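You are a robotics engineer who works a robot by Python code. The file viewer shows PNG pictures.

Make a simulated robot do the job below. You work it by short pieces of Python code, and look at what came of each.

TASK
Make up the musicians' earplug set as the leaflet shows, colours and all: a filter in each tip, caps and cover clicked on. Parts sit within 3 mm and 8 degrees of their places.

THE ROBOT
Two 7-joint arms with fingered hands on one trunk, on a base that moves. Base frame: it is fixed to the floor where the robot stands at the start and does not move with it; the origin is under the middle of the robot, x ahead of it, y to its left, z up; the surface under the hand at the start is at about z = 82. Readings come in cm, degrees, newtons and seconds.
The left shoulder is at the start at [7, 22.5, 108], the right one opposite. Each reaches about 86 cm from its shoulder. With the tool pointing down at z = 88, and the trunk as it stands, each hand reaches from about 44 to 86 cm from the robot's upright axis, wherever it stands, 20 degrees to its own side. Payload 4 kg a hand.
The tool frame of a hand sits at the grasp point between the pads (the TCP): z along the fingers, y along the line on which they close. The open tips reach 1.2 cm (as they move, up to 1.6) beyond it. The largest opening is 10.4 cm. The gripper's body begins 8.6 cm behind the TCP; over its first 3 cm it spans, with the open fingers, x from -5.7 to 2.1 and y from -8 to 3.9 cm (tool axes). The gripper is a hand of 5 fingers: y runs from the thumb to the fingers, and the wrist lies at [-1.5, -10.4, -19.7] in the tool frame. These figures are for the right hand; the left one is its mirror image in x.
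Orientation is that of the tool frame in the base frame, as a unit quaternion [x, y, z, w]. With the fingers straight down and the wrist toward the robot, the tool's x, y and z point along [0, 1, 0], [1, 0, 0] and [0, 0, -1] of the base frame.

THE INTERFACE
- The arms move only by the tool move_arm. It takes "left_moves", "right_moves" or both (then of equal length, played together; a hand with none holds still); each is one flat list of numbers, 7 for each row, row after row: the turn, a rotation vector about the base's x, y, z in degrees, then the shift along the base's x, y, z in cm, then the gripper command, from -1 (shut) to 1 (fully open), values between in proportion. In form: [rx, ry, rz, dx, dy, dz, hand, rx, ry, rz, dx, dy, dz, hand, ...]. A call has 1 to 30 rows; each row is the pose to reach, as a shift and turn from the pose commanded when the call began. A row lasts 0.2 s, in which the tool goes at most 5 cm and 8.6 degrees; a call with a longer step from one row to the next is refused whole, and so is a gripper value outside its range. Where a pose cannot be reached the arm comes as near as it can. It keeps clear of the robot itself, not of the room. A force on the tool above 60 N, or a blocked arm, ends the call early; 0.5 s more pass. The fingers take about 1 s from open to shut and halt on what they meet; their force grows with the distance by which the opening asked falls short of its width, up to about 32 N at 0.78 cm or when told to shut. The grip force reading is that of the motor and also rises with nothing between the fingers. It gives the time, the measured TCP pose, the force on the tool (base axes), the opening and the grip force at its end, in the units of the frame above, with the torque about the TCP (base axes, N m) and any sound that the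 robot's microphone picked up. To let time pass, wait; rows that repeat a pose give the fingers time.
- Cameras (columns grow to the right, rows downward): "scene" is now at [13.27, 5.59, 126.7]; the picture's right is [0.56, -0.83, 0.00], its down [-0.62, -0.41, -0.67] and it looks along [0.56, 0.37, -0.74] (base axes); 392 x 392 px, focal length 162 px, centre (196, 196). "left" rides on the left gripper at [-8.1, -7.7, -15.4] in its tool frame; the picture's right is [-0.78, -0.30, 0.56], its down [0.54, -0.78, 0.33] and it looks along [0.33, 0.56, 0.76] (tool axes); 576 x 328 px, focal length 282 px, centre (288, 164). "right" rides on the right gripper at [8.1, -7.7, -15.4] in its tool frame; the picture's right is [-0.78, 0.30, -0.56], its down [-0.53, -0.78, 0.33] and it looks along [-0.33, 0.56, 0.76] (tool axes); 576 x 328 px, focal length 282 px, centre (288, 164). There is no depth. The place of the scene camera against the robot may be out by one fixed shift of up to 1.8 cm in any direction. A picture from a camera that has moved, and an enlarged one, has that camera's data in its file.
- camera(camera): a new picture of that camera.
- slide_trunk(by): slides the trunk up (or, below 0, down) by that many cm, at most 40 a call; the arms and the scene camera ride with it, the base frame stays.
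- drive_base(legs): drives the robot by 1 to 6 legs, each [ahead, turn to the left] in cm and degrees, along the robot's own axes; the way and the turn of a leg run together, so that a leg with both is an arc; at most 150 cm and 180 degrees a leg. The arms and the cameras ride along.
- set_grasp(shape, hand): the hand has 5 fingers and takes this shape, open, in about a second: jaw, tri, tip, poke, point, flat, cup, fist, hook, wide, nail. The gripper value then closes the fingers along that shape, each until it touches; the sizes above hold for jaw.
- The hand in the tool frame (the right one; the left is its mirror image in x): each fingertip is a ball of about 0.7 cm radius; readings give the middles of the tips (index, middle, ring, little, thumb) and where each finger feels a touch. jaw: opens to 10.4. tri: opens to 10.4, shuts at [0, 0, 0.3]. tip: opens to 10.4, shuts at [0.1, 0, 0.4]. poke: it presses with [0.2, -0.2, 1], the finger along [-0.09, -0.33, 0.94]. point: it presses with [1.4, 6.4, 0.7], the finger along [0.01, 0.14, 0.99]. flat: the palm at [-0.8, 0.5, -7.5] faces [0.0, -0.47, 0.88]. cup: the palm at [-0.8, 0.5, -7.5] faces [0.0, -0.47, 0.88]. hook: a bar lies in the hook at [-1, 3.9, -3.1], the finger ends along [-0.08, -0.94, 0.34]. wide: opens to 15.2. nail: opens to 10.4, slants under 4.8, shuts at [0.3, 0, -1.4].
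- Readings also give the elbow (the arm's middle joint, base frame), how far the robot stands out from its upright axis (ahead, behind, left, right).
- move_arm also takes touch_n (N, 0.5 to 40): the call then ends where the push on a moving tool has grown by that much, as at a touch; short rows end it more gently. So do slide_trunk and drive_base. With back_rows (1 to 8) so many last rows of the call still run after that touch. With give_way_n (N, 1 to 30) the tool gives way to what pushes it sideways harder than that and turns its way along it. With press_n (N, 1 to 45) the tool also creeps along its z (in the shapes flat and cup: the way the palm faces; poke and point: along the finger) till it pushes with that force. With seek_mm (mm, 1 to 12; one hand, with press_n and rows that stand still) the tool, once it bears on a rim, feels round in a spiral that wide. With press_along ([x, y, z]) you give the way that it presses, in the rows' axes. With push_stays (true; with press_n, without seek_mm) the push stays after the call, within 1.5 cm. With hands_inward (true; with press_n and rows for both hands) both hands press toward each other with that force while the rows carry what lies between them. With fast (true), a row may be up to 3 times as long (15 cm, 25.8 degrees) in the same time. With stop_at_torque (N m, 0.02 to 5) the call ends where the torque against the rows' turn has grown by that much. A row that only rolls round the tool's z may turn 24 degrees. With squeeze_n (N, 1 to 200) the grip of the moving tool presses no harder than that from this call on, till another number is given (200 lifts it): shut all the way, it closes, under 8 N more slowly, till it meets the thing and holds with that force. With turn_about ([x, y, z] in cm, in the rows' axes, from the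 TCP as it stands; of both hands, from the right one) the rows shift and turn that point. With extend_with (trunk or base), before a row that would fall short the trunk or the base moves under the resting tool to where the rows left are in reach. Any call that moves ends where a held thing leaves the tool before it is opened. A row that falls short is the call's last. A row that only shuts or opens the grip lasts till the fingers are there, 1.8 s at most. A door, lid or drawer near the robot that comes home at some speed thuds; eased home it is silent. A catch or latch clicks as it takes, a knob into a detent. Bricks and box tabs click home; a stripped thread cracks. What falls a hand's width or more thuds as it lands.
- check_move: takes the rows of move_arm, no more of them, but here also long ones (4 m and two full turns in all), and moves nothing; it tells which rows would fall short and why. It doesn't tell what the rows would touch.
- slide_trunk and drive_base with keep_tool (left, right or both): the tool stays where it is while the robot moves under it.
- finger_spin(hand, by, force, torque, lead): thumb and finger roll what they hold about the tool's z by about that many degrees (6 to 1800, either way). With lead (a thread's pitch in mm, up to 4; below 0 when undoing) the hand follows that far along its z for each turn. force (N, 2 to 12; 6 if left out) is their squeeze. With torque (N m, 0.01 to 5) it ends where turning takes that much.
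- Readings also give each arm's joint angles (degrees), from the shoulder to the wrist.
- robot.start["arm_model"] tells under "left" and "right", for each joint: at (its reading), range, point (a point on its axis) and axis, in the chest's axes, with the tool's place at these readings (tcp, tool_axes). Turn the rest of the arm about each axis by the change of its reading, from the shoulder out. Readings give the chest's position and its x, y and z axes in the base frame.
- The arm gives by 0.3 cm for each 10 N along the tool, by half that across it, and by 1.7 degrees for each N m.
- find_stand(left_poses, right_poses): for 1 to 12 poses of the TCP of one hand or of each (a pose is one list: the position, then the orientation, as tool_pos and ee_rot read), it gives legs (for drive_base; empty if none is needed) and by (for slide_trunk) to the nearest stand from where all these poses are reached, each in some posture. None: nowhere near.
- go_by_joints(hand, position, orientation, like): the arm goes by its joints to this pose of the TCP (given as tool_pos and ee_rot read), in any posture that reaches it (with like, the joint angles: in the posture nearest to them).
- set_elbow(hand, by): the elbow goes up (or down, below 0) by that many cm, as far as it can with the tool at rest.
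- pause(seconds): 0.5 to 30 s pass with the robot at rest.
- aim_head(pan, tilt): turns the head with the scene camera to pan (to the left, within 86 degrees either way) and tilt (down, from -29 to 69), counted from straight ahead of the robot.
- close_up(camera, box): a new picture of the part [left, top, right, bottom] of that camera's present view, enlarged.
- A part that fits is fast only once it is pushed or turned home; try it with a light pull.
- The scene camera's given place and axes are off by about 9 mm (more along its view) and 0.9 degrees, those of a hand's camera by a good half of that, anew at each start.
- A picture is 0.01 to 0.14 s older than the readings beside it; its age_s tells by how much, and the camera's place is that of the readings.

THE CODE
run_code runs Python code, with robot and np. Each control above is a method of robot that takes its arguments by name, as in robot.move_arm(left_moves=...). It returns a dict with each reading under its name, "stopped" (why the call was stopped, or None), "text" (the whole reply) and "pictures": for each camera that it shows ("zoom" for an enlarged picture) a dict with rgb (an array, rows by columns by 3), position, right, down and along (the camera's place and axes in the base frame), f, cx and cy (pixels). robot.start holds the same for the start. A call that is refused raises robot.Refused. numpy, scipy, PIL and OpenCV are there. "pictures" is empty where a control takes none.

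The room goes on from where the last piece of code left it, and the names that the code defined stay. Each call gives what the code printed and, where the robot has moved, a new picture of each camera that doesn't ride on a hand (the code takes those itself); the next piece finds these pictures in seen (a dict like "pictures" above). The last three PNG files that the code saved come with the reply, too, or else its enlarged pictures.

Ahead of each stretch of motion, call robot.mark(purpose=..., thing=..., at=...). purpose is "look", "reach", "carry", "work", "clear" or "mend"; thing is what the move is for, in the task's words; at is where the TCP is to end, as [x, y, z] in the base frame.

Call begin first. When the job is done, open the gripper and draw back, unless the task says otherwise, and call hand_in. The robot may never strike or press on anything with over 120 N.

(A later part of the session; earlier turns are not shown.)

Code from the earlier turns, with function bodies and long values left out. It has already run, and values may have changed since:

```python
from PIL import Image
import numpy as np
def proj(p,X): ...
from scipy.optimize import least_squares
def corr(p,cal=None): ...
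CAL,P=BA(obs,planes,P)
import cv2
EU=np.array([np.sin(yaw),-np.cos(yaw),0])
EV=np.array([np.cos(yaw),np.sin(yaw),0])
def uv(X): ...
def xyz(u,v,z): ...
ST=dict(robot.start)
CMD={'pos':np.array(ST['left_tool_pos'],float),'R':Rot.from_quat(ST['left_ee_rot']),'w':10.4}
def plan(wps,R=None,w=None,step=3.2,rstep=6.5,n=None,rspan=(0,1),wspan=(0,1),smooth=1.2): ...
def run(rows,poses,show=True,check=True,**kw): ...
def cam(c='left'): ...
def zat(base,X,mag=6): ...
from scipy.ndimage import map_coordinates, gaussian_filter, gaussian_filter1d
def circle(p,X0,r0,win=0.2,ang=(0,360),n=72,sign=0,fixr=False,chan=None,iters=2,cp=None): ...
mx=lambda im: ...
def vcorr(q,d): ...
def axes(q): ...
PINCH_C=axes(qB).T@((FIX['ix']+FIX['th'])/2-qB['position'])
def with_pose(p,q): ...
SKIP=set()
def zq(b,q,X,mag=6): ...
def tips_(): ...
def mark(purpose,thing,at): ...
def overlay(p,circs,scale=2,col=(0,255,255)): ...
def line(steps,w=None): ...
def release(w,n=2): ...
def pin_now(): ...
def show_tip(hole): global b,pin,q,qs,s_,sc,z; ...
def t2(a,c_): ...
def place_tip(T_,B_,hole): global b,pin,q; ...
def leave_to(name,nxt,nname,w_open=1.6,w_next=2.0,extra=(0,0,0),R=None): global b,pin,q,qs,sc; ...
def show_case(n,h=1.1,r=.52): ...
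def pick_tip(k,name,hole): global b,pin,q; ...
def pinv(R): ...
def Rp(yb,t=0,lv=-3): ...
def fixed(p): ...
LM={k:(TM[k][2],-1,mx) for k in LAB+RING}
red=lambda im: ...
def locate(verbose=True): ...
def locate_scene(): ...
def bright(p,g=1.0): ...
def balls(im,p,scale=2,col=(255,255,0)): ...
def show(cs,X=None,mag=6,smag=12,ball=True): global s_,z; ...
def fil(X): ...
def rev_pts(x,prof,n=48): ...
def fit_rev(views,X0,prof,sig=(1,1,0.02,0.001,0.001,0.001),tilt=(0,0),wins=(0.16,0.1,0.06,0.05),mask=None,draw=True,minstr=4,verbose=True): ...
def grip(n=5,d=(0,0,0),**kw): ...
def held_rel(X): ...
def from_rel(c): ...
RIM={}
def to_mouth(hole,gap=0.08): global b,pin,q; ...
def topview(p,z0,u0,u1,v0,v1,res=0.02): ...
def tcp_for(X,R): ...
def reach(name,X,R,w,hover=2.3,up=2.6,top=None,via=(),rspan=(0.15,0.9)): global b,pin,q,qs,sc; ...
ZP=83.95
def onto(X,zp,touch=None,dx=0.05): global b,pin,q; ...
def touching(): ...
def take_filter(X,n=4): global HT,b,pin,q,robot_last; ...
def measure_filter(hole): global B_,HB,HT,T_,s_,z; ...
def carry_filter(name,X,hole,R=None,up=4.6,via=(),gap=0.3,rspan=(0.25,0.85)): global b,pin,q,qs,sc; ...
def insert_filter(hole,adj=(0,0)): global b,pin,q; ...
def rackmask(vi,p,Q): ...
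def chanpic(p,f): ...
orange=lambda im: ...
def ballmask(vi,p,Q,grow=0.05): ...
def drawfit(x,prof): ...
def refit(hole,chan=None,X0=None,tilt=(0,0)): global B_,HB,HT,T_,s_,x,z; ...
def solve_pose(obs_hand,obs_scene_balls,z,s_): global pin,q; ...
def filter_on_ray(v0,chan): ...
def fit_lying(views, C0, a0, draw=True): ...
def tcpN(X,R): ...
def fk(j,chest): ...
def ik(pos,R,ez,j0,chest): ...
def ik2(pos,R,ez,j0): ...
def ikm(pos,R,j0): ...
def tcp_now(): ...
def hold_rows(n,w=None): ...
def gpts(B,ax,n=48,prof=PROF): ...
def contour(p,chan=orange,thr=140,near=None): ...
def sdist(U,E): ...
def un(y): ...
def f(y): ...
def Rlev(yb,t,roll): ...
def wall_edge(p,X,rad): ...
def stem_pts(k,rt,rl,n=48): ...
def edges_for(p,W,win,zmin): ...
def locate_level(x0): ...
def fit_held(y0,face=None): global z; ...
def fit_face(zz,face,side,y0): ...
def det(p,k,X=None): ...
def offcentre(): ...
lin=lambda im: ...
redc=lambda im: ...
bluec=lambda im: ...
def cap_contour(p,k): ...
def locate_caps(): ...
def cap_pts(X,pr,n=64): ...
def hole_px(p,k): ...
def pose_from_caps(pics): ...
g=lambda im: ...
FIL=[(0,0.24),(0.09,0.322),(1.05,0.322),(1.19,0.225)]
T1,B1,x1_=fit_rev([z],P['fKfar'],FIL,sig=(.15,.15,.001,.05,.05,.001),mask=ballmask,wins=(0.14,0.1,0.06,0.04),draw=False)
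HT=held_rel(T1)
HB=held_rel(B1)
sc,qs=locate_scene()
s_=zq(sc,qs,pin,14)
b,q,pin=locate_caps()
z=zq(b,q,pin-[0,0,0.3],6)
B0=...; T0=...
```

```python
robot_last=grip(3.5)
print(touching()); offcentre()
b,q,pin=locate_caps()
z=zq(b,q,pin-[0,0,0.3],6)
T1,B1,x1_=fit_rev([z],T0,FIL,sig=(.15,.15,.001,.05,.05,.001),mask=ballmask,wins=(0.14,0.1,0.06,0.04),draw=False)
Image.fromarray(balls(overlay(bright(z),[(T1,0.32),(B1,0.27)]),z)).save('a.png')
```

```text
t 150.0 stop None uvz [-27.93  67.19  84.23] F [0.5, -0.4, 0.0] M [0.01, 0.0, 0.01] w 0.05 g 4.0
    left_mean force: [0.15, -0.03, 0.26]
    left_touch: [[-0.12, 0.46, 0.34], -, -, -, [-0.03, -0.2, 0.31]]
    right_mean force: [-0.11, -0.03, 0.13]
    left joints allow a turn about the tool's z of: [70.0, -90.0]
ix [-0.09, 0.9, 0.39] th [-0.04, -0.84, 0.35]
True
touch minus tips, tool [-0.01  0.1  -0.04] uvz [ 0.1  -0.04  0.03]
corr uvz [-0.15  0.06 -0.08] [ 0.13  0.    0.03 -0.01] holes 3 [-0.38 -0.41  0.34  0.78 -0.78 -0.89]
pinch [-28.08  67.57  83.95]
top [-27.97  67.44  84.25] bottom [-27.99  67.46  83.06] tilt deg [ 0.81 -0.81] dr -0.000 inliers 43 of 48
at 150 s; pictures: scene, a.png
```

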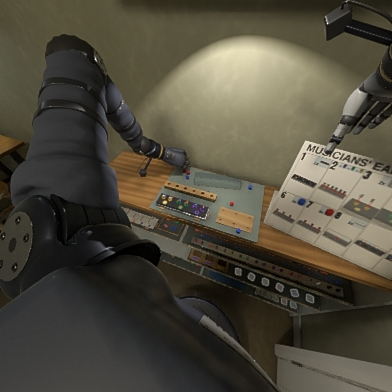

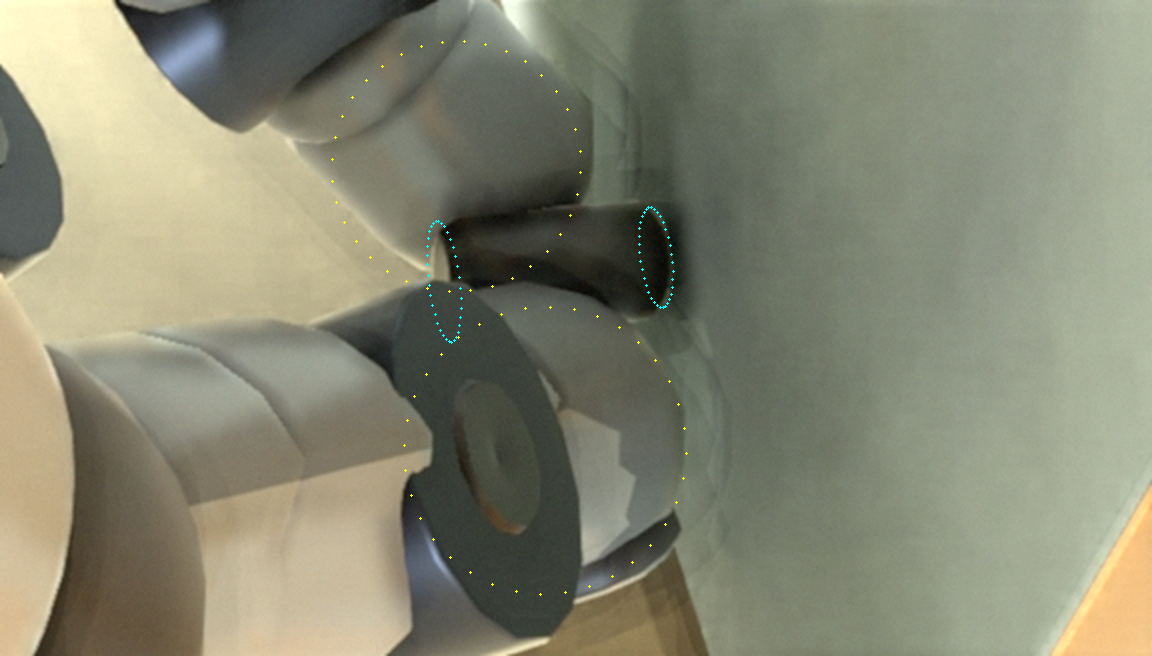

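```python
HT=held_rel(T1); HB=held_rel(B1)
carry_filter('black filter',T1,'h5',R=Rp(-97,42),up=4.2)
robot_last=ST if False else robot_last
refit('h5')
```

```text
t 153.5 stop None uvz [-14.32  45.07  87.83] F [-0.4, -0.4, -0.2] M [-0.03, 0.01, 0.01] w 0.04 g 3.8
    left_touch: [[-0.11, 0.37, 0.32], -, -, -, [-0.04, -0.16, 0.38]]
    left joints allow a turn about the tool's z of: [50.0, -70.0]
ix [-0.09, 0.9, 0.39] th [-0.04, -0.84, 0.35]
marks [] rms px 0.00 corr [0. 0. 0. 0. 0. 0.] pinch uvz [-14.12  45.48  87.66]
scene marks 11 [-0.   -0.    0.01  0.01 -0.01 -0.  ]
top [-14.03  45.35  87.94] bottom [-14.04  45.39  86.75] tilt deg [ 0.41 -1.81] dr -0.000 inliers 69 of 70
to bore [-0.24 -0.03 -0.47]
at 154 s; pictures: scene, a.png, b.png
```

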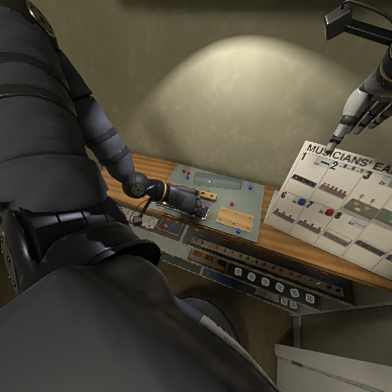

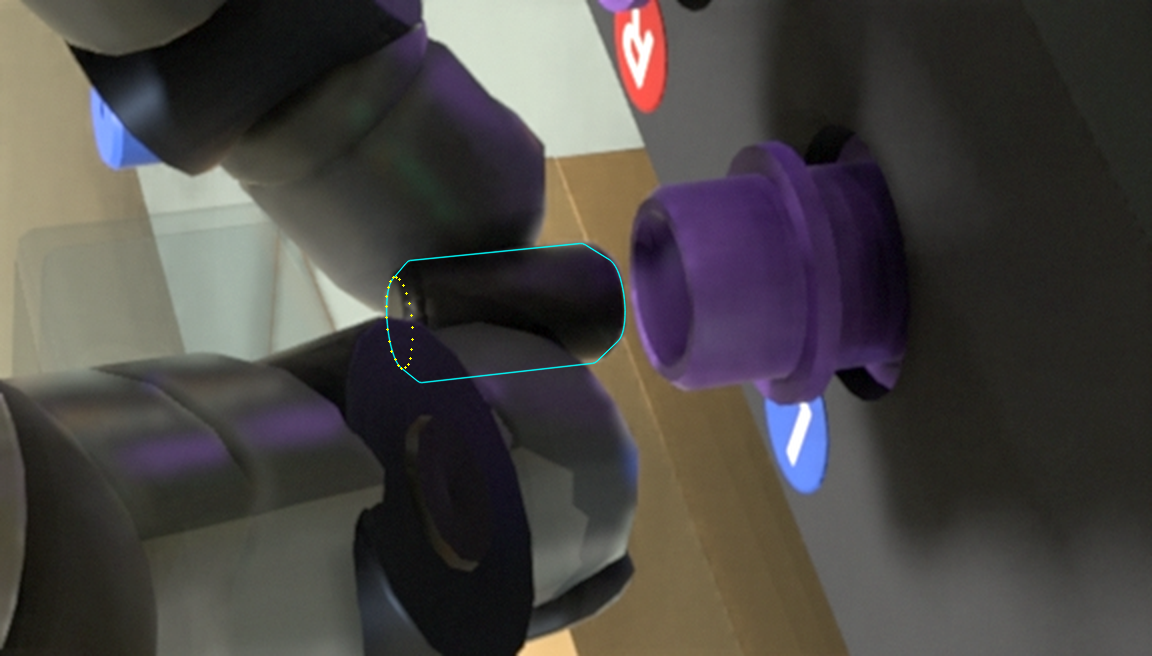

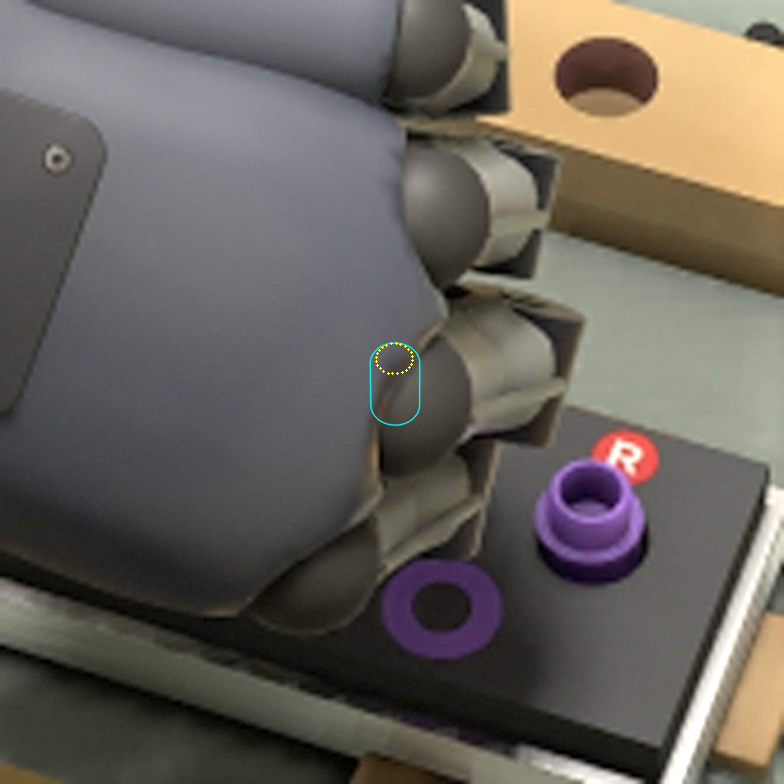

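```python
print(list(LM),SKIP)
im=overlay(bright(with_pose(b,q)) if False else b,[],scale=2)
for k in LM:
    u,v=proj(q,P[k])*2
    if 0<u<1152 and 0<v<656: cv2.circle(im,(int(u),int(v)),3,(0,255,255),1); cv2.putText(im,k,(int(u)+4,int(v)),0,0.4,(255,255,0))
Image.fromarray(im).save('a.png')
print({k:np.round(uv(v),2).tolist() for k,v in P.items()})
```

```text
['L1', 'R1', 'L2', 'R2', 'L3', 'R3', 'ringY', 'ringG', 'ringP', 'r1', 'b1', 'r2', 'b2', 'r3', 'b3', 'r4', 'b4', 'r5', 'b5', 'r6', 'b6', 'capBfar', 'capRfar', 'capRnear'] {'h3', 'h4', 'h6', 'h2', 'h1', 'h5'}
{'L1': [-27.44, 46.78, 85.15], 'R1': [-24.44, 46.79, 85.15], 'L2': [-20.84, 46.79, 85.15], 'R2': [-17.84, 46.8, 85.15], 'L3': [-14.24, 46.8, 85.15], 'R3': [-11.24, 46.81, 85.15], 'ringY': [-25.94, 43.65, 85.15], 'ringG': [-19.34, 43.66, 85.15], 'capRfar': [-24.3, 63.89, 84.31], 'capBfar': [-23.55, 60.85, 84.31], 'capRnear': [-26.73, 64.19, 84.33], 'capRmid': [-1.46, 53.24, 84.3], 'capBright': [4.17, 64.58, 84.34], 'matBL': [-31.89, 68.61, 82.92], 'matBR': [10.08, 68.68, 82.92], 'matFL': [-31.72, 40.61, 82.91], 'tip1': [-28.85, 53.06, 86.26], 'tip2': [-25.08, 53.11, 86.25], 'tip3': [-21.26, 53.08, 86.23], 'tip4': [-17.44, 53.14, 86.15], 'tip5': [-13.66, 53.1, 86.22], 'tip6': [-9.84, 53.11, 86.23], 'rackFL': [-30.57, 51.69, 85.18], 'rackBR': [-8.08, 54.48, 85.16], 'fW1': [-7.42, 55.48, 84.2], 'fW2': [4.94, 54.97, 84.2], 'fOfar': [7.36, 67.24, 84.2], 'fKfar': [-28.07, 68.36, 84.25], 'fK1': [-11.9, 55.5, 84.18], 'fO1': [-19.78, 55.38, 84.2], 'boardhole': [-3.86, 49.16, 83.39], 'boardhole2': [1.14, 49.2, 83.38], 'boardhole3': [6.13, 49.21, 83.4], 'ringP': [-12.74, 43.67, 85.15], 'h1': [-27.44, 45.39, 85.15], 'h2': [-24.44, 45.4, 85.15], 'h3': [-20.84, 45.4, 85.15], 'h4': [-17.84, 45.41, 85.15], 'h5': [-14.24, 45.41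, 85.15], 'h6': [-11.24, 45.42, 85.15], 'ix': [-26.91, 54.2, 91.58], 'th': [-30.16, 52.62, 91.61], 'b1': [-3.84, 49.14, 83.42], 'b2': [1.16, 49.14, 83.42], 'b3': [6.16, 49.15, 83.43], 'b4': [-3.84, 44.64, 83.42], 'b5': [1.16, 44.65, 83.42], 'b6': [6.17, 44.65, 83.41], 'r1': [-28.86, 53.1, 85.15], 'r2': [-25.05, 53.1, 85.15], 'r3': [-21.25, 53.11, 85.15], 'r4': [-17.45, 53.12, 85.15], 'r5': [-13.65, 53.12, 85.15], 'r6': [-9.85, 53.12, 85.15]}
at 154 s; pictures: a.png
```

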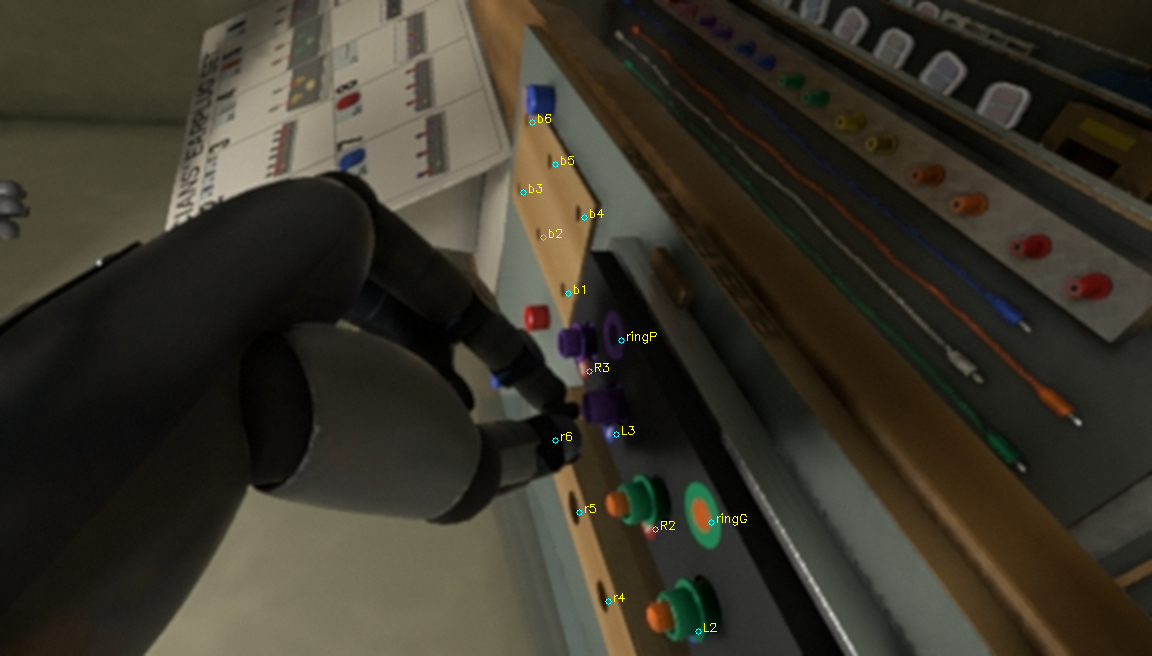

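```python
def det2(z,k,cp):
    r0,sg,ch=LM[k]; X0=np.array(P[k],float)
    if r0<0.2:
        t=np.arange(-0.35,0.351,0.02); G=X0+t[None,:,None]*EU+t[:,None,None]*EV; U=(proj(cp,G)-0.5).astype(np.float32)
        g=cv2.remap(mx(z['rgb']).astype(np.float32),U[...,0],U[...,1],cv2.INTER_LINEAR); g=gaussian_filter(g,3)-gaussian_filter(g,7); i,j=np.unravel_index(g.argmin(),g.shape)
        X,r_,e,f_=circle(z,G[i,j],r0,win=0.09,sign=sg,chan=ch,iters=3,cp=cp)
    else: X,r_,e,f_=circle(z,X0,r0,win=0.33,sign=sg,chan=ch,iters=3,cp=cp)
    if f_<0.55 or abs(r_-r0)>0.035 or np.linalg.norm(X-P[k])>0.6: return None
    return proj(cp,X)
def locate2(verbose=True,starts=((0,0,0),(0,0,-0.15),(0,0,-0.3),(0,0,0.15))):
    b=cam(); q0=corr(b); Z={}
    for k in LM:
        if k in SKIP: continue
        u,v=proj(q0,P[k])
        if 10<u<566 and 8<v<320 and (P[k]-q0['position'])@q0['along']>3: Z[k]=zat(b,P[k])
    n=dict(q0,f=1,cx=0,cy=0)
    def obs(x):
        qq=vcorr(q0,x); ob=[]
        for k,z in Z.items():
            d=det2(z,k,with_pose(z,qq))
            if d is not None: ob.append((k,(d-[z['cx'],z['cy']])/z['f']))
        return ob
    def solve(ob):
        Xs=np.array([P[k] for k,_ in ob]); U=np.array([d for _,d in ob])
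        f=lambda x:np.r_[((proj(vcorr(n,x),Xs)-U)*1695/0.9).ravel(),x[:3]/0.15,x[3:]/0.08]
        s=least_squares(f,np.zeros(6),loss='soft_l1',f_scale=2); return s.x,np.sqrt(np.mean(f(s.x)[:-6]**2))*0.9
    best=[]
    for s0 in starts:
        ob=obs(np.r_[xyz(*s0),0,0,0])
        if len(ob)>len(best): best=ob
        if len(best)>=5: break
    x=np.zeros(6); rms=0
    if best:
        x,rms=solve(best); ob=obs(x)
        if len(ob)>=len(best): best=ob; x,rms=solve(ob)
    q=vcorr(q0,x); pin=q['position']+axes(q)@PINCH_C
    if verbose: print('marks',[k for k,_ in best],'rms px %.2f'%rms,'corr',uv(x[:3]),x[3:],'pinch uvz',uv(pin))
    return b,q,pin
locate_old=locate; locate=locate2
b,q,pin=locate()
z=zq(b,q,pin-[0,0,0.7],6)
T_,B_,x=fit_rev([z],from_rel(HT),FIL,sig=(.1,.05,.05,.05,.05,.001),mask=ballmask,wins=(0.12,0.08,0.05,0.04),draw=False)
print('to bore',uv(RIM['h5']-B_))
Image.fromarray(overlay(bright(z),[(T_,0.32),(B_,0.25),(RIM['h5'],0.5),(RIM['h5'],0.42)])).save('a.png')
```

```text
marks ['R2', 'R3', 'ringG', 'ringP', 'b1', 'b2', 'b3', 'r4', 'b4', 'r5', 'b5', 'b6'] rms px 0.31 corr [-0.19  0.02 -0.17] [0.16 0.04 0.06] pinch uvz [-14.35  45.52  87.46]
top [-14.25  45.4   87.74] bottom [-14.27  45.41  86.55] tilt deg [ 0.92 -0.61] dr -0.000 inliers 42 of 47
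to bore [-0.01 -0.05 -0.27]
at 154 s; pictures: a.png
```

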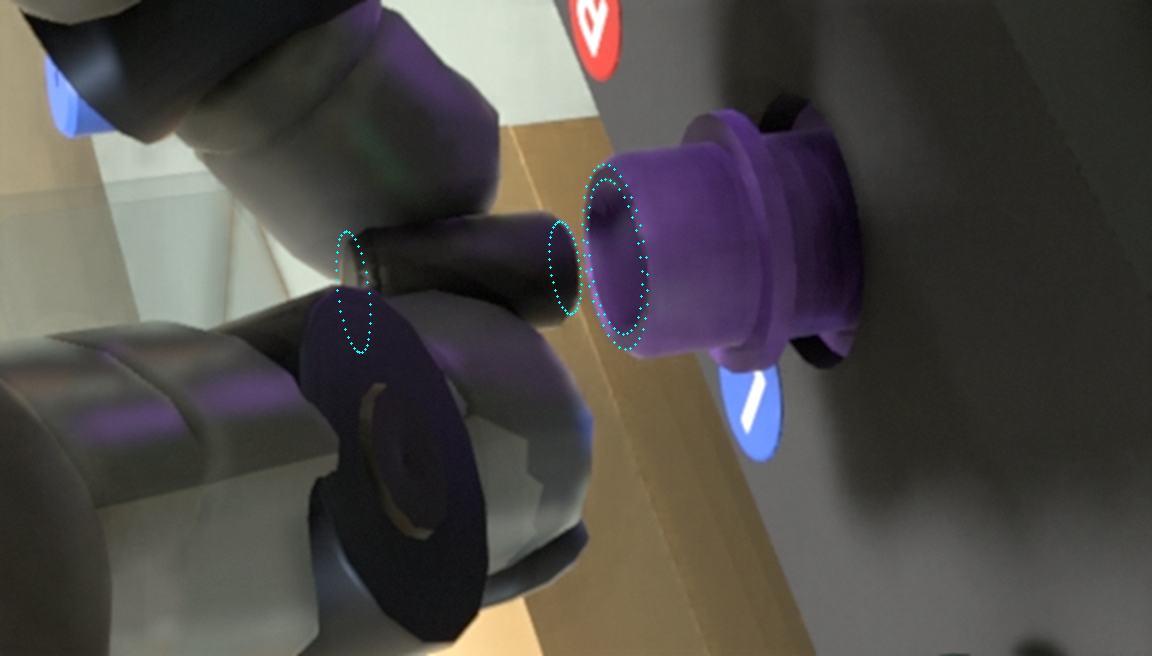

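```python
HT=held_rel(T_); HB=held_rel(B_)
mark('carry','black filter',CMD['pos']+[0,0,-0.66])
insert_filter('h5')
print('filter top',uv(from_rel(HT)))
```

```text
t 154.9 stop None uvz [-14.32  44.94  87.08] F [0.3, -0.3, -0.1] M [0.0, -0.03, 0.0] w 0.04 g 3.4
    left_touch: [[-0.02, 0.4, 0.39], -, -, -, [-0.16, -0.16, 0.28]]
    left joints allow a turn about the tool's z of: [50.0, -110.0]
moved uvz [ 0.   -0.13 -0.75]
ix [-0.09, 0.9, 0.39] th [-0.04, -0.84, 0.35]
marks ['R3', 'ringG', 'ringP', 'b1', 'b2', 'b3', 'r4', 'b4', 'r5', 'b5'] rms px 0.67 corr [-0.05  0.16 -0.21] [0.21 0.07 0.02] pinch uvz [-14.34  45.46  86.85]
filter top [-14.24  45.34  87.13]
at 155 s; pictures: scene, a.png, b.png
```

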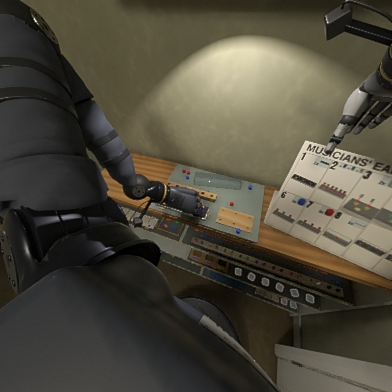

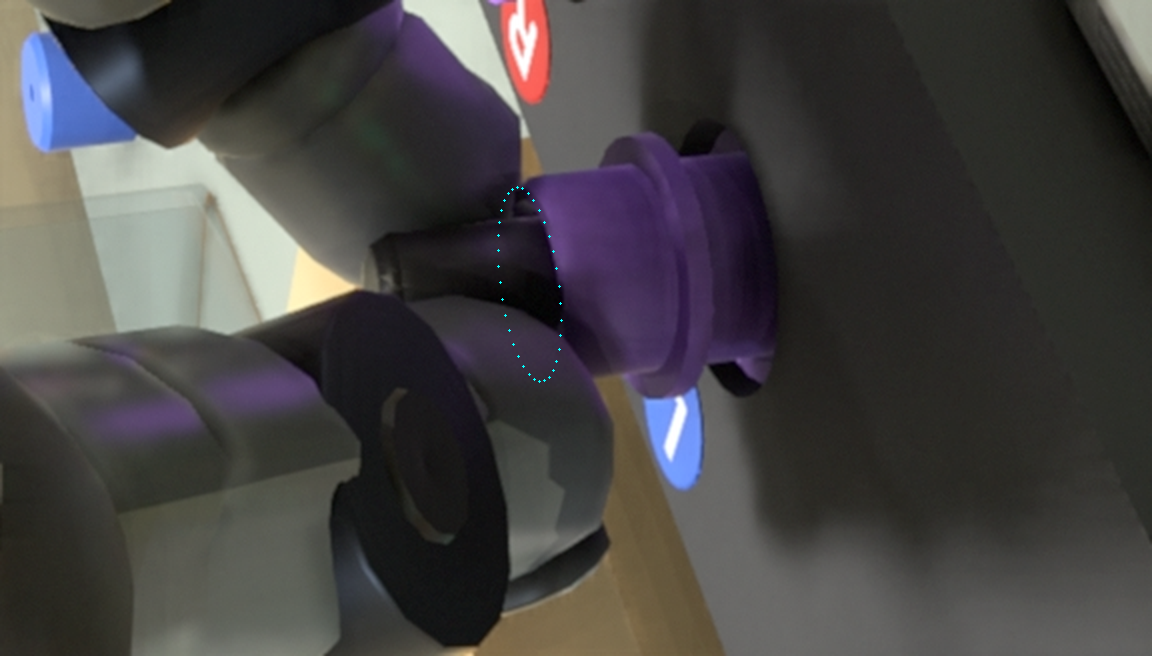

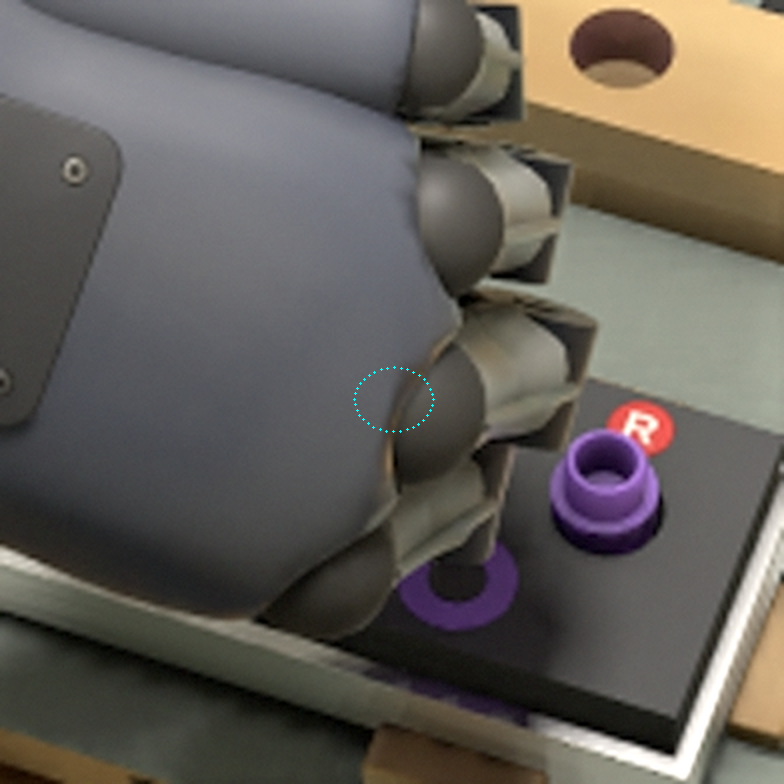

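```python
mark('clear','black filter',CMD['pos'])
robot_last=release(1.25)
b,q,pin=locate()
z=zq(b,q,pin-[0,0,0.7],6)
Image.fromarray(overlay(bright(z),[(RIM['h5']+[0,0,0.42],0.3),(RIM['h5'],0.5)])).save('a.png')
RN=Rp(-89.5,-12); t=tcp_for(xyz(-11.93,55.47,ZP),RN); c=CMD['pos'].copy()
rows,poses=plan([c+[0,0,2.4],np.array([t[0],t[1],c[2]+2.6]),t+[0,0,2.3]],RN,1.2,step=3,smooth=0.9,rspan=(0.15,0.9))
print(robot.check_move(left_moves=rows)['text'][:600]); print(ST['left_joint angles'] if 'left_joint angles' in ST else [k for k in ST])
```

```text
t 156.4 stop None uvz [-14.33  44.94  87.07] F [-0.2, -0.1, -0.4] M [-0.03, -0.02, 0.0] w 1.21 g 0.1
    left_mean force: [0.11, -0.17, 0.3]
    right_mean force: [-0.1, 0.09, -0.01]
    left joints allow a turn about the tool's z of: [50.0, -110.0]
ix [-0.06, 1.31, 0.47] th [-0.01, -1.35, 0.23]
marks ['L3', 'R3', 'ringG', 'ringP', 'b1', 'b2', 'b3', 'r4', 'b4', 'r5', 'b5'] rms px 0.83 corr [-0.06  0.16 -0.22] [0.21 0.06 0.02] pinch uvz [-14.34  45.46  86.83]
every row is in reach
left fingertips at the last pose, as now bent (base frame): [[47.4, 30.1, 86.4], [48.4, 32.7, 91.2], [50.0, 33.7, 91.6], [51.1, 34.3, 91.9], [46.4, 32.7, 86.3]]
[-33.6, 125.5, -29.5, 139.6, -71.3, -38.9, 96.8]
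at 156 s; pictures: scene, a.png
```

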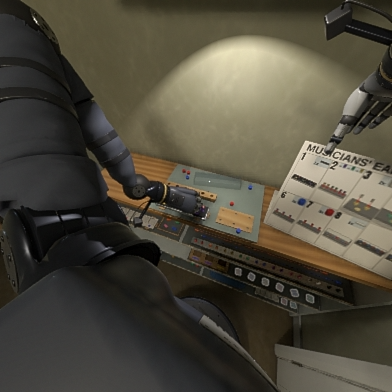

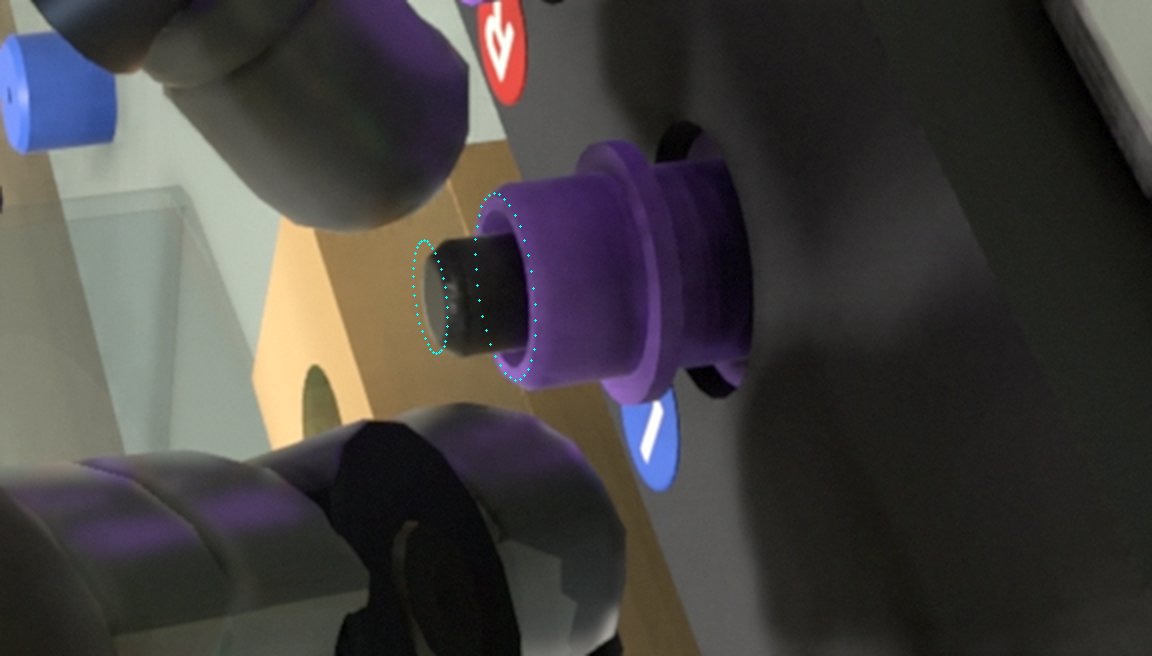

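```python
reach('black filter',xyz(-11.93,55.47,ZP),RN,1.2,top=CMD['pos'][2]+2.6,up=2.4)
X=xyz(-11.93,55.47,84.2)
z=zq(b,q,X,6); s_=zq(sc,qs,X,14)
Image.fromarray(balls(overlay(bright(z),[(X,0.32)]),z)).save('a.png')
Image.fromarray(overlay(bright(s_),[(X,0.32)])).save('b.png')
```

```text
t 160.3 stop None uvz [-11.81  55.37  86.7 ] F [0.0, -0.1, 0.1] M [0.0, -0.02, -0.01] w 1.21 g 0.1
    left joints allow a turn about the tool's z of: [310.0, -30.0]
ix [-0.06, 1.31, 0.47] th [-0.01, -1.35, 0.23]
marks ['L2', 'R2', 'L3', 'R3', 'ringG', 'ringP', 'b1', 'b2', 'b3', 'r4', 'b4', 'r5', 'b5', 'r6', 'b6'] rms px 0.37 corr [-0.12  0.05  0.1 ] [ 0.02  0.02 -0.06] pinch uvz [-11.97  55.4   86.27]
scene marks 17 [-0.01 -0.01  0.02 -0.02 -0.03  0.01]
at 160 s; pictures: scene, a.png, b.png
```

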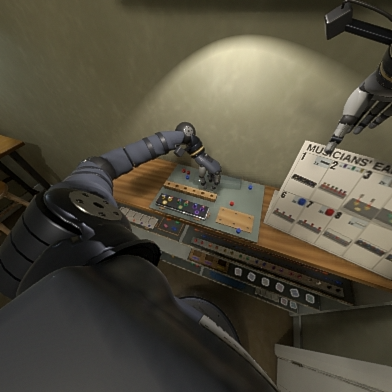

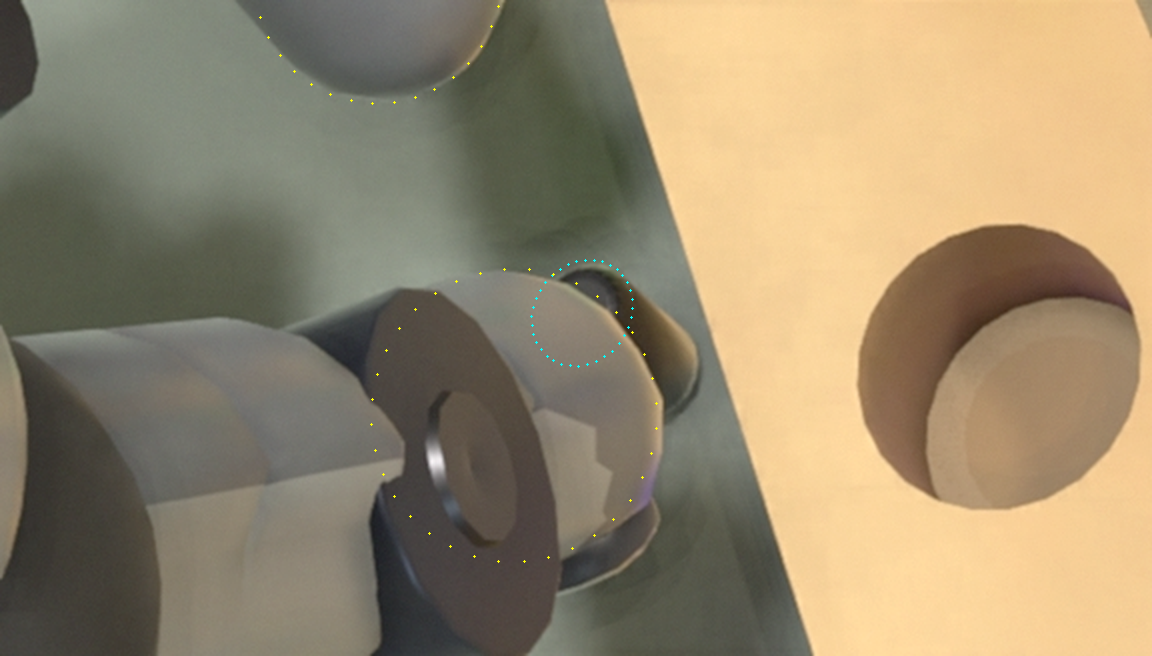

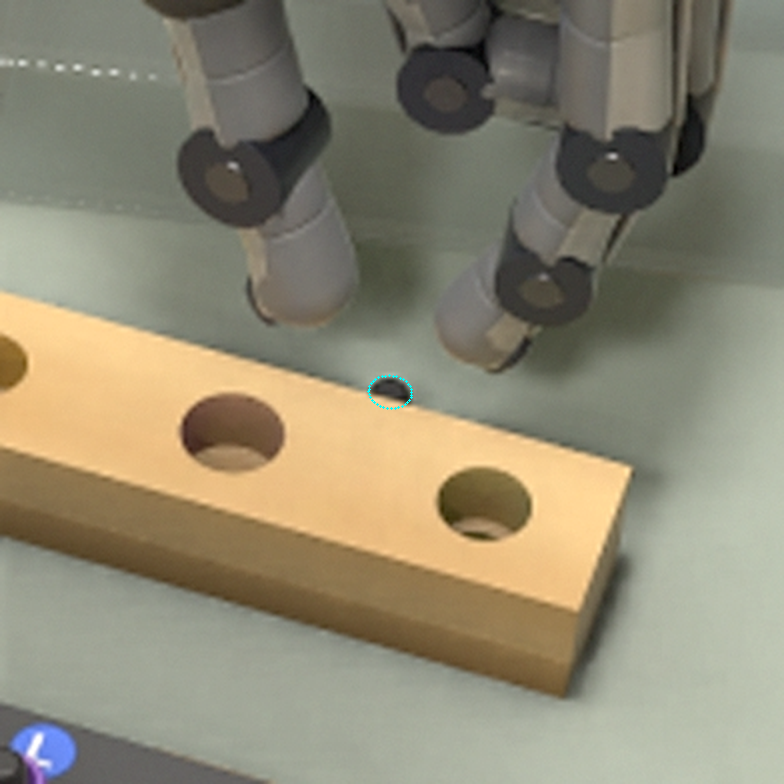

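```python
both=lambda vi,p,Q: ballmask(vi,p,Q)&rackmask(vi,p,Q)
T0,B0,x0_=fit_rev([z,s_],X,FIL,sig=(.1,.1,.001,.001,.001,.001),mask=both,wins=(0.1,0.06,0.04),draw=False)
P['fK1']=T0
e=onto(T0,83.94,touch=2.5,dx=0.06)
z=zq(b,q,T0,6); sc,qs=locate_scene(); s_=zq(sc,qs,T0+[0,0,2],6)
T0b,B0b,_=fit_rev([z],T0,FIL,sig=(.1,.1,.001,.001,.001,.001),mask=both,wins=(0.1,0.06,0.04),draw=False)
Image.fromarray(balls(overlay(bright(z),[(T0,0.32)]),z)).save('a.png')
Image.fromarray(overlay(bright(s_),[(T0,0.32)])).save('b.png')
```

```text
top [-11.97  55.48  84.2 ] bottom [-11.97  55.48  83.01] tilt deg [ 0. -0.] dr -0.000 inliers 53 of 53
t 162.1 stop stopped in row 4 (left hand): the force on the tool changed by as much as was asked; the commanded pose now lies on the row's line, as far along as the tool got uvz [-11.84  55.54  84.2 ] F [-0.1, -0.9, -1.1] M [0.02, 0.02, 0.05] w 1.48 g 0.2
    left joints allow a turn about the tool's z of: [310.0, -30.0]
    stopped in row 4 (left hand): the force on the tool changed by as much as was asked; the commanded pose now lies on the row's line, as far along as the tool got
marks ['L2', 'R2', 'L3', 'R3', 'ringP', 'b1', 'b2', 'b3', 'r4', 'b4', 'r5', 'b5', 'r6'] rms px 0.34 corr [-0.14 -0.01  0.02] [-0.    0.02 -0.11] pinch uvz [-11.97  55.53  83.94]
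left to go, tool axes [ 0.  0. -0.]
scene marks 16 [-0.01 -0.01  0.01 -0.01 -0.02  0.01]
top [-11.91  55.47  84.2 ] bottom [-11.91  55.47  83.01] tilt deg [ 0. -0.] dr -0.000 inliers 46 of 57
at 162 s; pictures: scene, a.png, b.png
```

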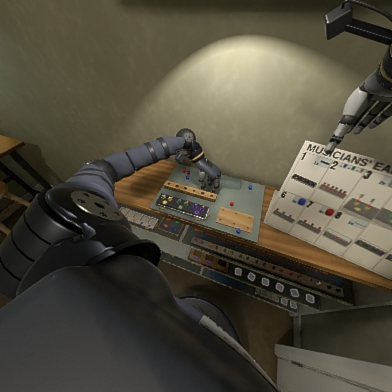

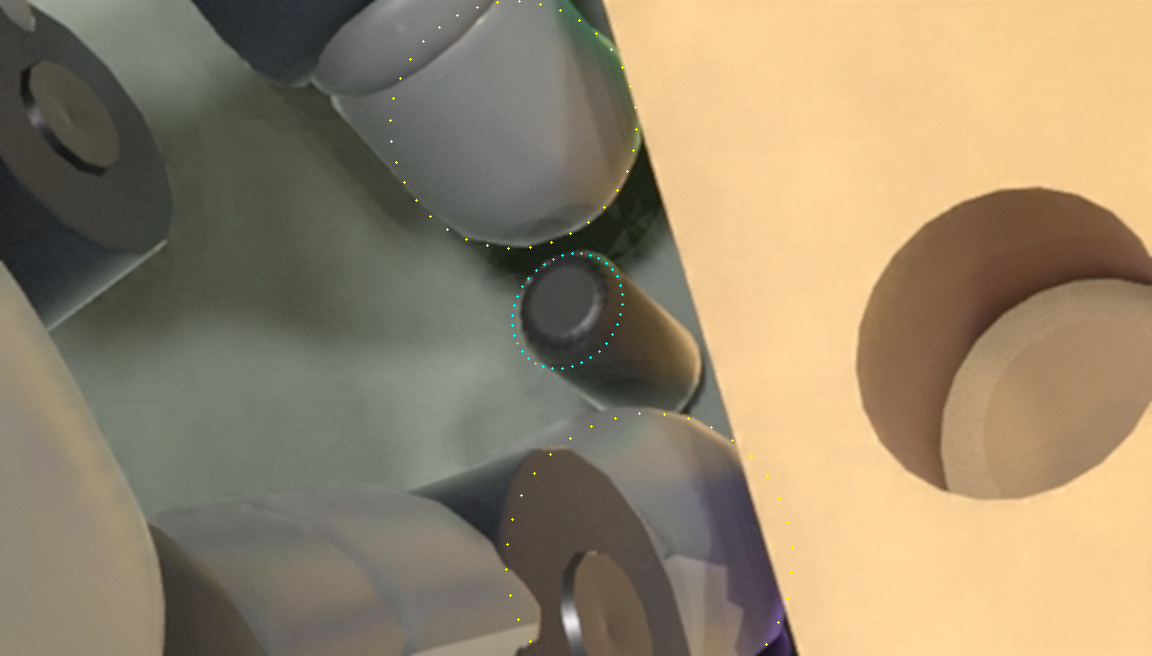

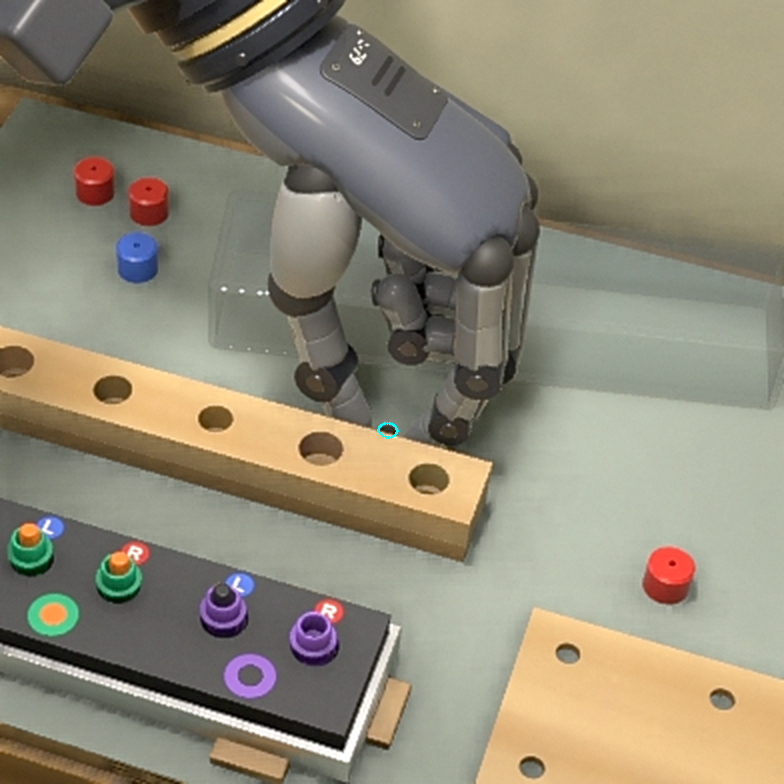

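```python
take_filter(T0b,3.5); offcentre()
z=zq(b,q,T0,6)
T1,B1,_=fit_rev([z],T0b,FIL,sig=(.12,.12,.001,.03,.03,.001),mask=both,wins=(0.12,0.08,0.05,0.04),draw=False); print(uv(pin))
Image.fromarray(balls(overlay(bright(z),[(T1,0.32)]),z)).save('a.png')
```

```text
t 163.2 stop None uvz [-11.84  55.55  84.23] F [-0.1, 0.0, 0.9] M [0.03, 0.02, 0.03] w 0.54 g 3.3
    left_mean force: [-0.04, 0.2, 0.15]
    left_touch: [[-0.13, 0.18, 0.41], -, -, -, [-0.18, -0.34, 0.29]]
    right_mean force: [0.31, 0.14, 0.02]
    left joints allow a turn about the tool's z of: [310.0, -30.0]
ix [-0.11, 0.77, 0.43] th [0.0, -0.98, 0.26]
touch minus tips, tool [-0.1   0.02  0.01] uvz [ 0.03 -0.1   0.02]
top [-12.02  55.42  84.2 ] bottom [-12.02  55.41  83.01] tilt deg [-0.21  0.45] dr -0.000 inliers 30 of 34
[-11.96  55.54  83.97]
at 163 s; pictures: scene, a.png
```

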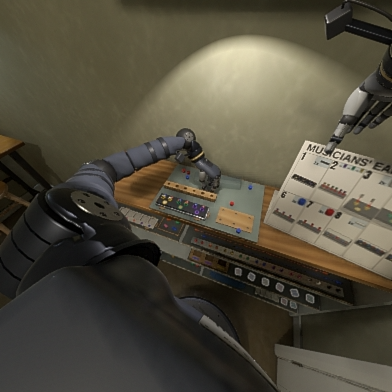

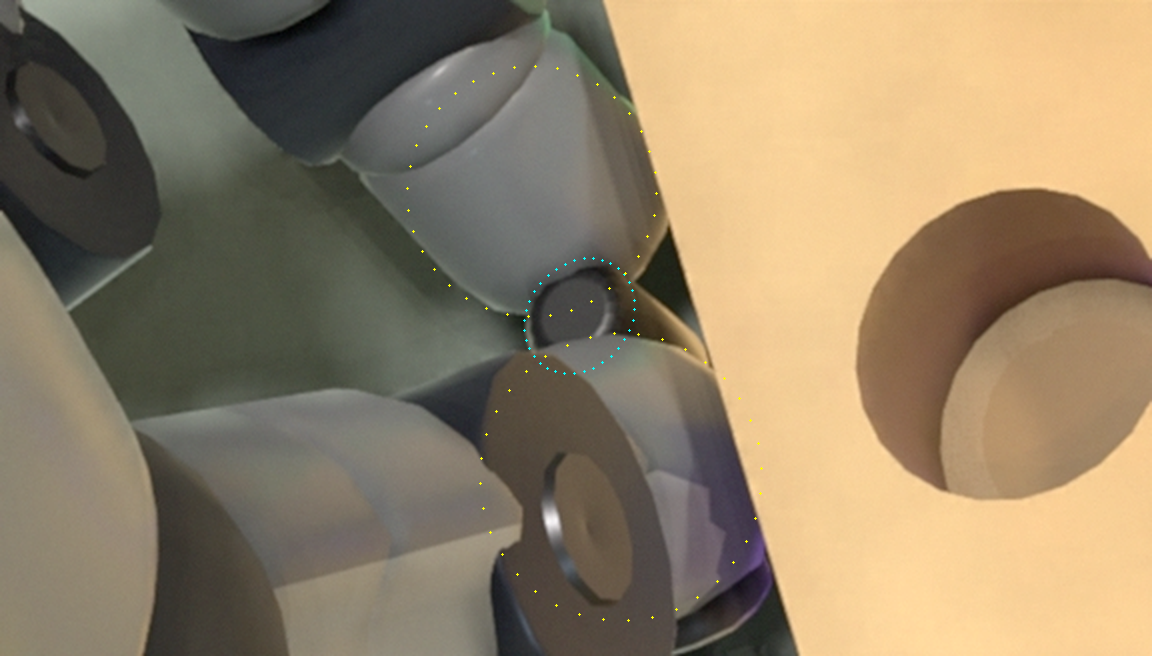

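```python
HT=held_rel(T1)
carry_filter('black filter',T1,'h6',R=Rp(-72,-12),rspan=(0.35,0.85),up=4.2)
refit('h6')
```

```text
t 165.4 stop None uvz [-10.98  45.38  87.96] F [0.1, 0.6, 0.7] M [-0.02, -0.01, 0.03] w 0.23 g 3.8
    left_touch: [[-0.11, 0.28, 0.44], -, -, -, [-0.11, -0.39, 0.26]]
    left joints allow a turn about the tool's z of: [340.0, -10.0]
ix [-0.18, 0.75, 0.41] th [0.0, -0.98, 0.26]
marks ['L3', 'ringP', 'b1', 'b2', 'b3', 'b4', 'r5', 'b5', 'b6'] rms px 0.21 corr [-0.08 -0.09 -0.03] [-0.03  0.02  0.  ] pinch uvz [-11.18  45.41  87.53]
scene marks 12 [ 0.01 -0.01  0.02 -0.03 -0.02  0.05]
top [-11.22  45.26  87.75] bottom [-11.17  45.28  86.56] tilt deg [-2.44 -0.99] dr 0.000 inliers 56 of 66
to bore [-0.11  0.09 -0.28]
at 165 s; pictures: scene, a.png, b.png
```

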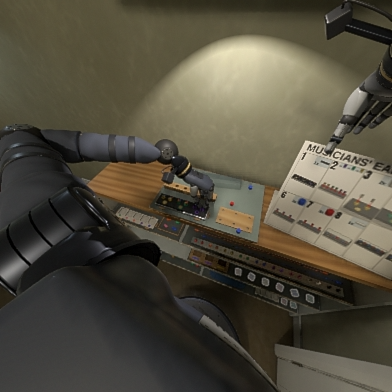

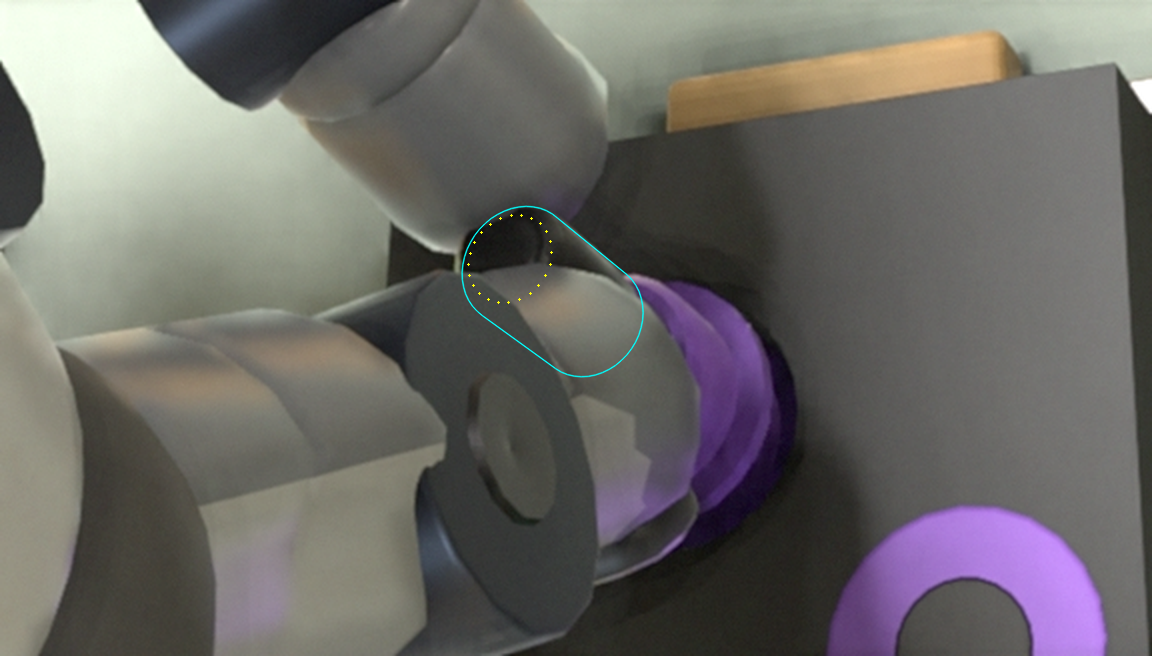

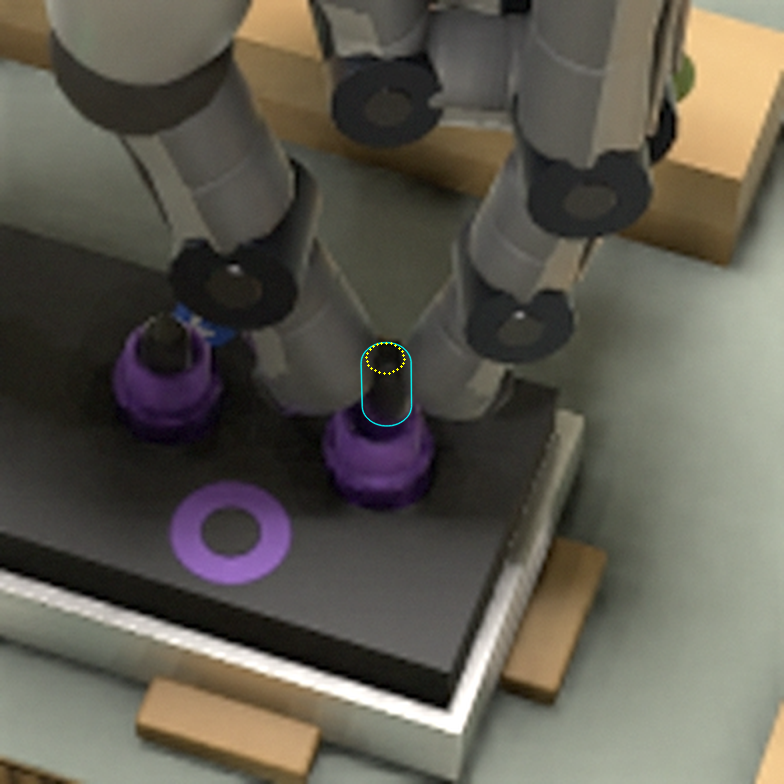

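```python
mark('carry','black filter',CMD['pos']+xyz(-0.11,0.09,-0.73))
insert_filter('h6')
print('filter top',uv(from_rel(HT)),'bottom',uv(from_rel(HB)),'rim',uv(RIM['h6']))
```

```text
t 166.8 stop None uvz [-11.17  45.45  87.29] F [-0.1, 0.1, 0.2] M [-0.02, 0.0, 0.01] w 0.23 g 3.9
    left_touch: [[-0.09, 0.29, 0.38], -, -, -, [-0.1, -0.45, 0.44]]
    left joints allow a turn about the tool's z of: [340.0, -10.0]
moved uvz [-0.19  0.06 -0.67]
ix [-0.18, 0.75, 0.41] th [0.0, -0.98, 0.26]
marks ['L3', 'ringP', 'b1', 'b2', 'b3', 'b4', 'r5', 'b5', 'b6'] rms px 0.26 corr [-0.23  0.01  0.08] [-0.04 -0.    0.01] pinch uvz [-11.33  45.5   86.84]
filter top [-11.37  45.35  87.06] bottom [-11.32  45.37  85.87] rim [-11.28  45.37  86.28]
at 167 s; pictures: scene, a.png, b.png
```

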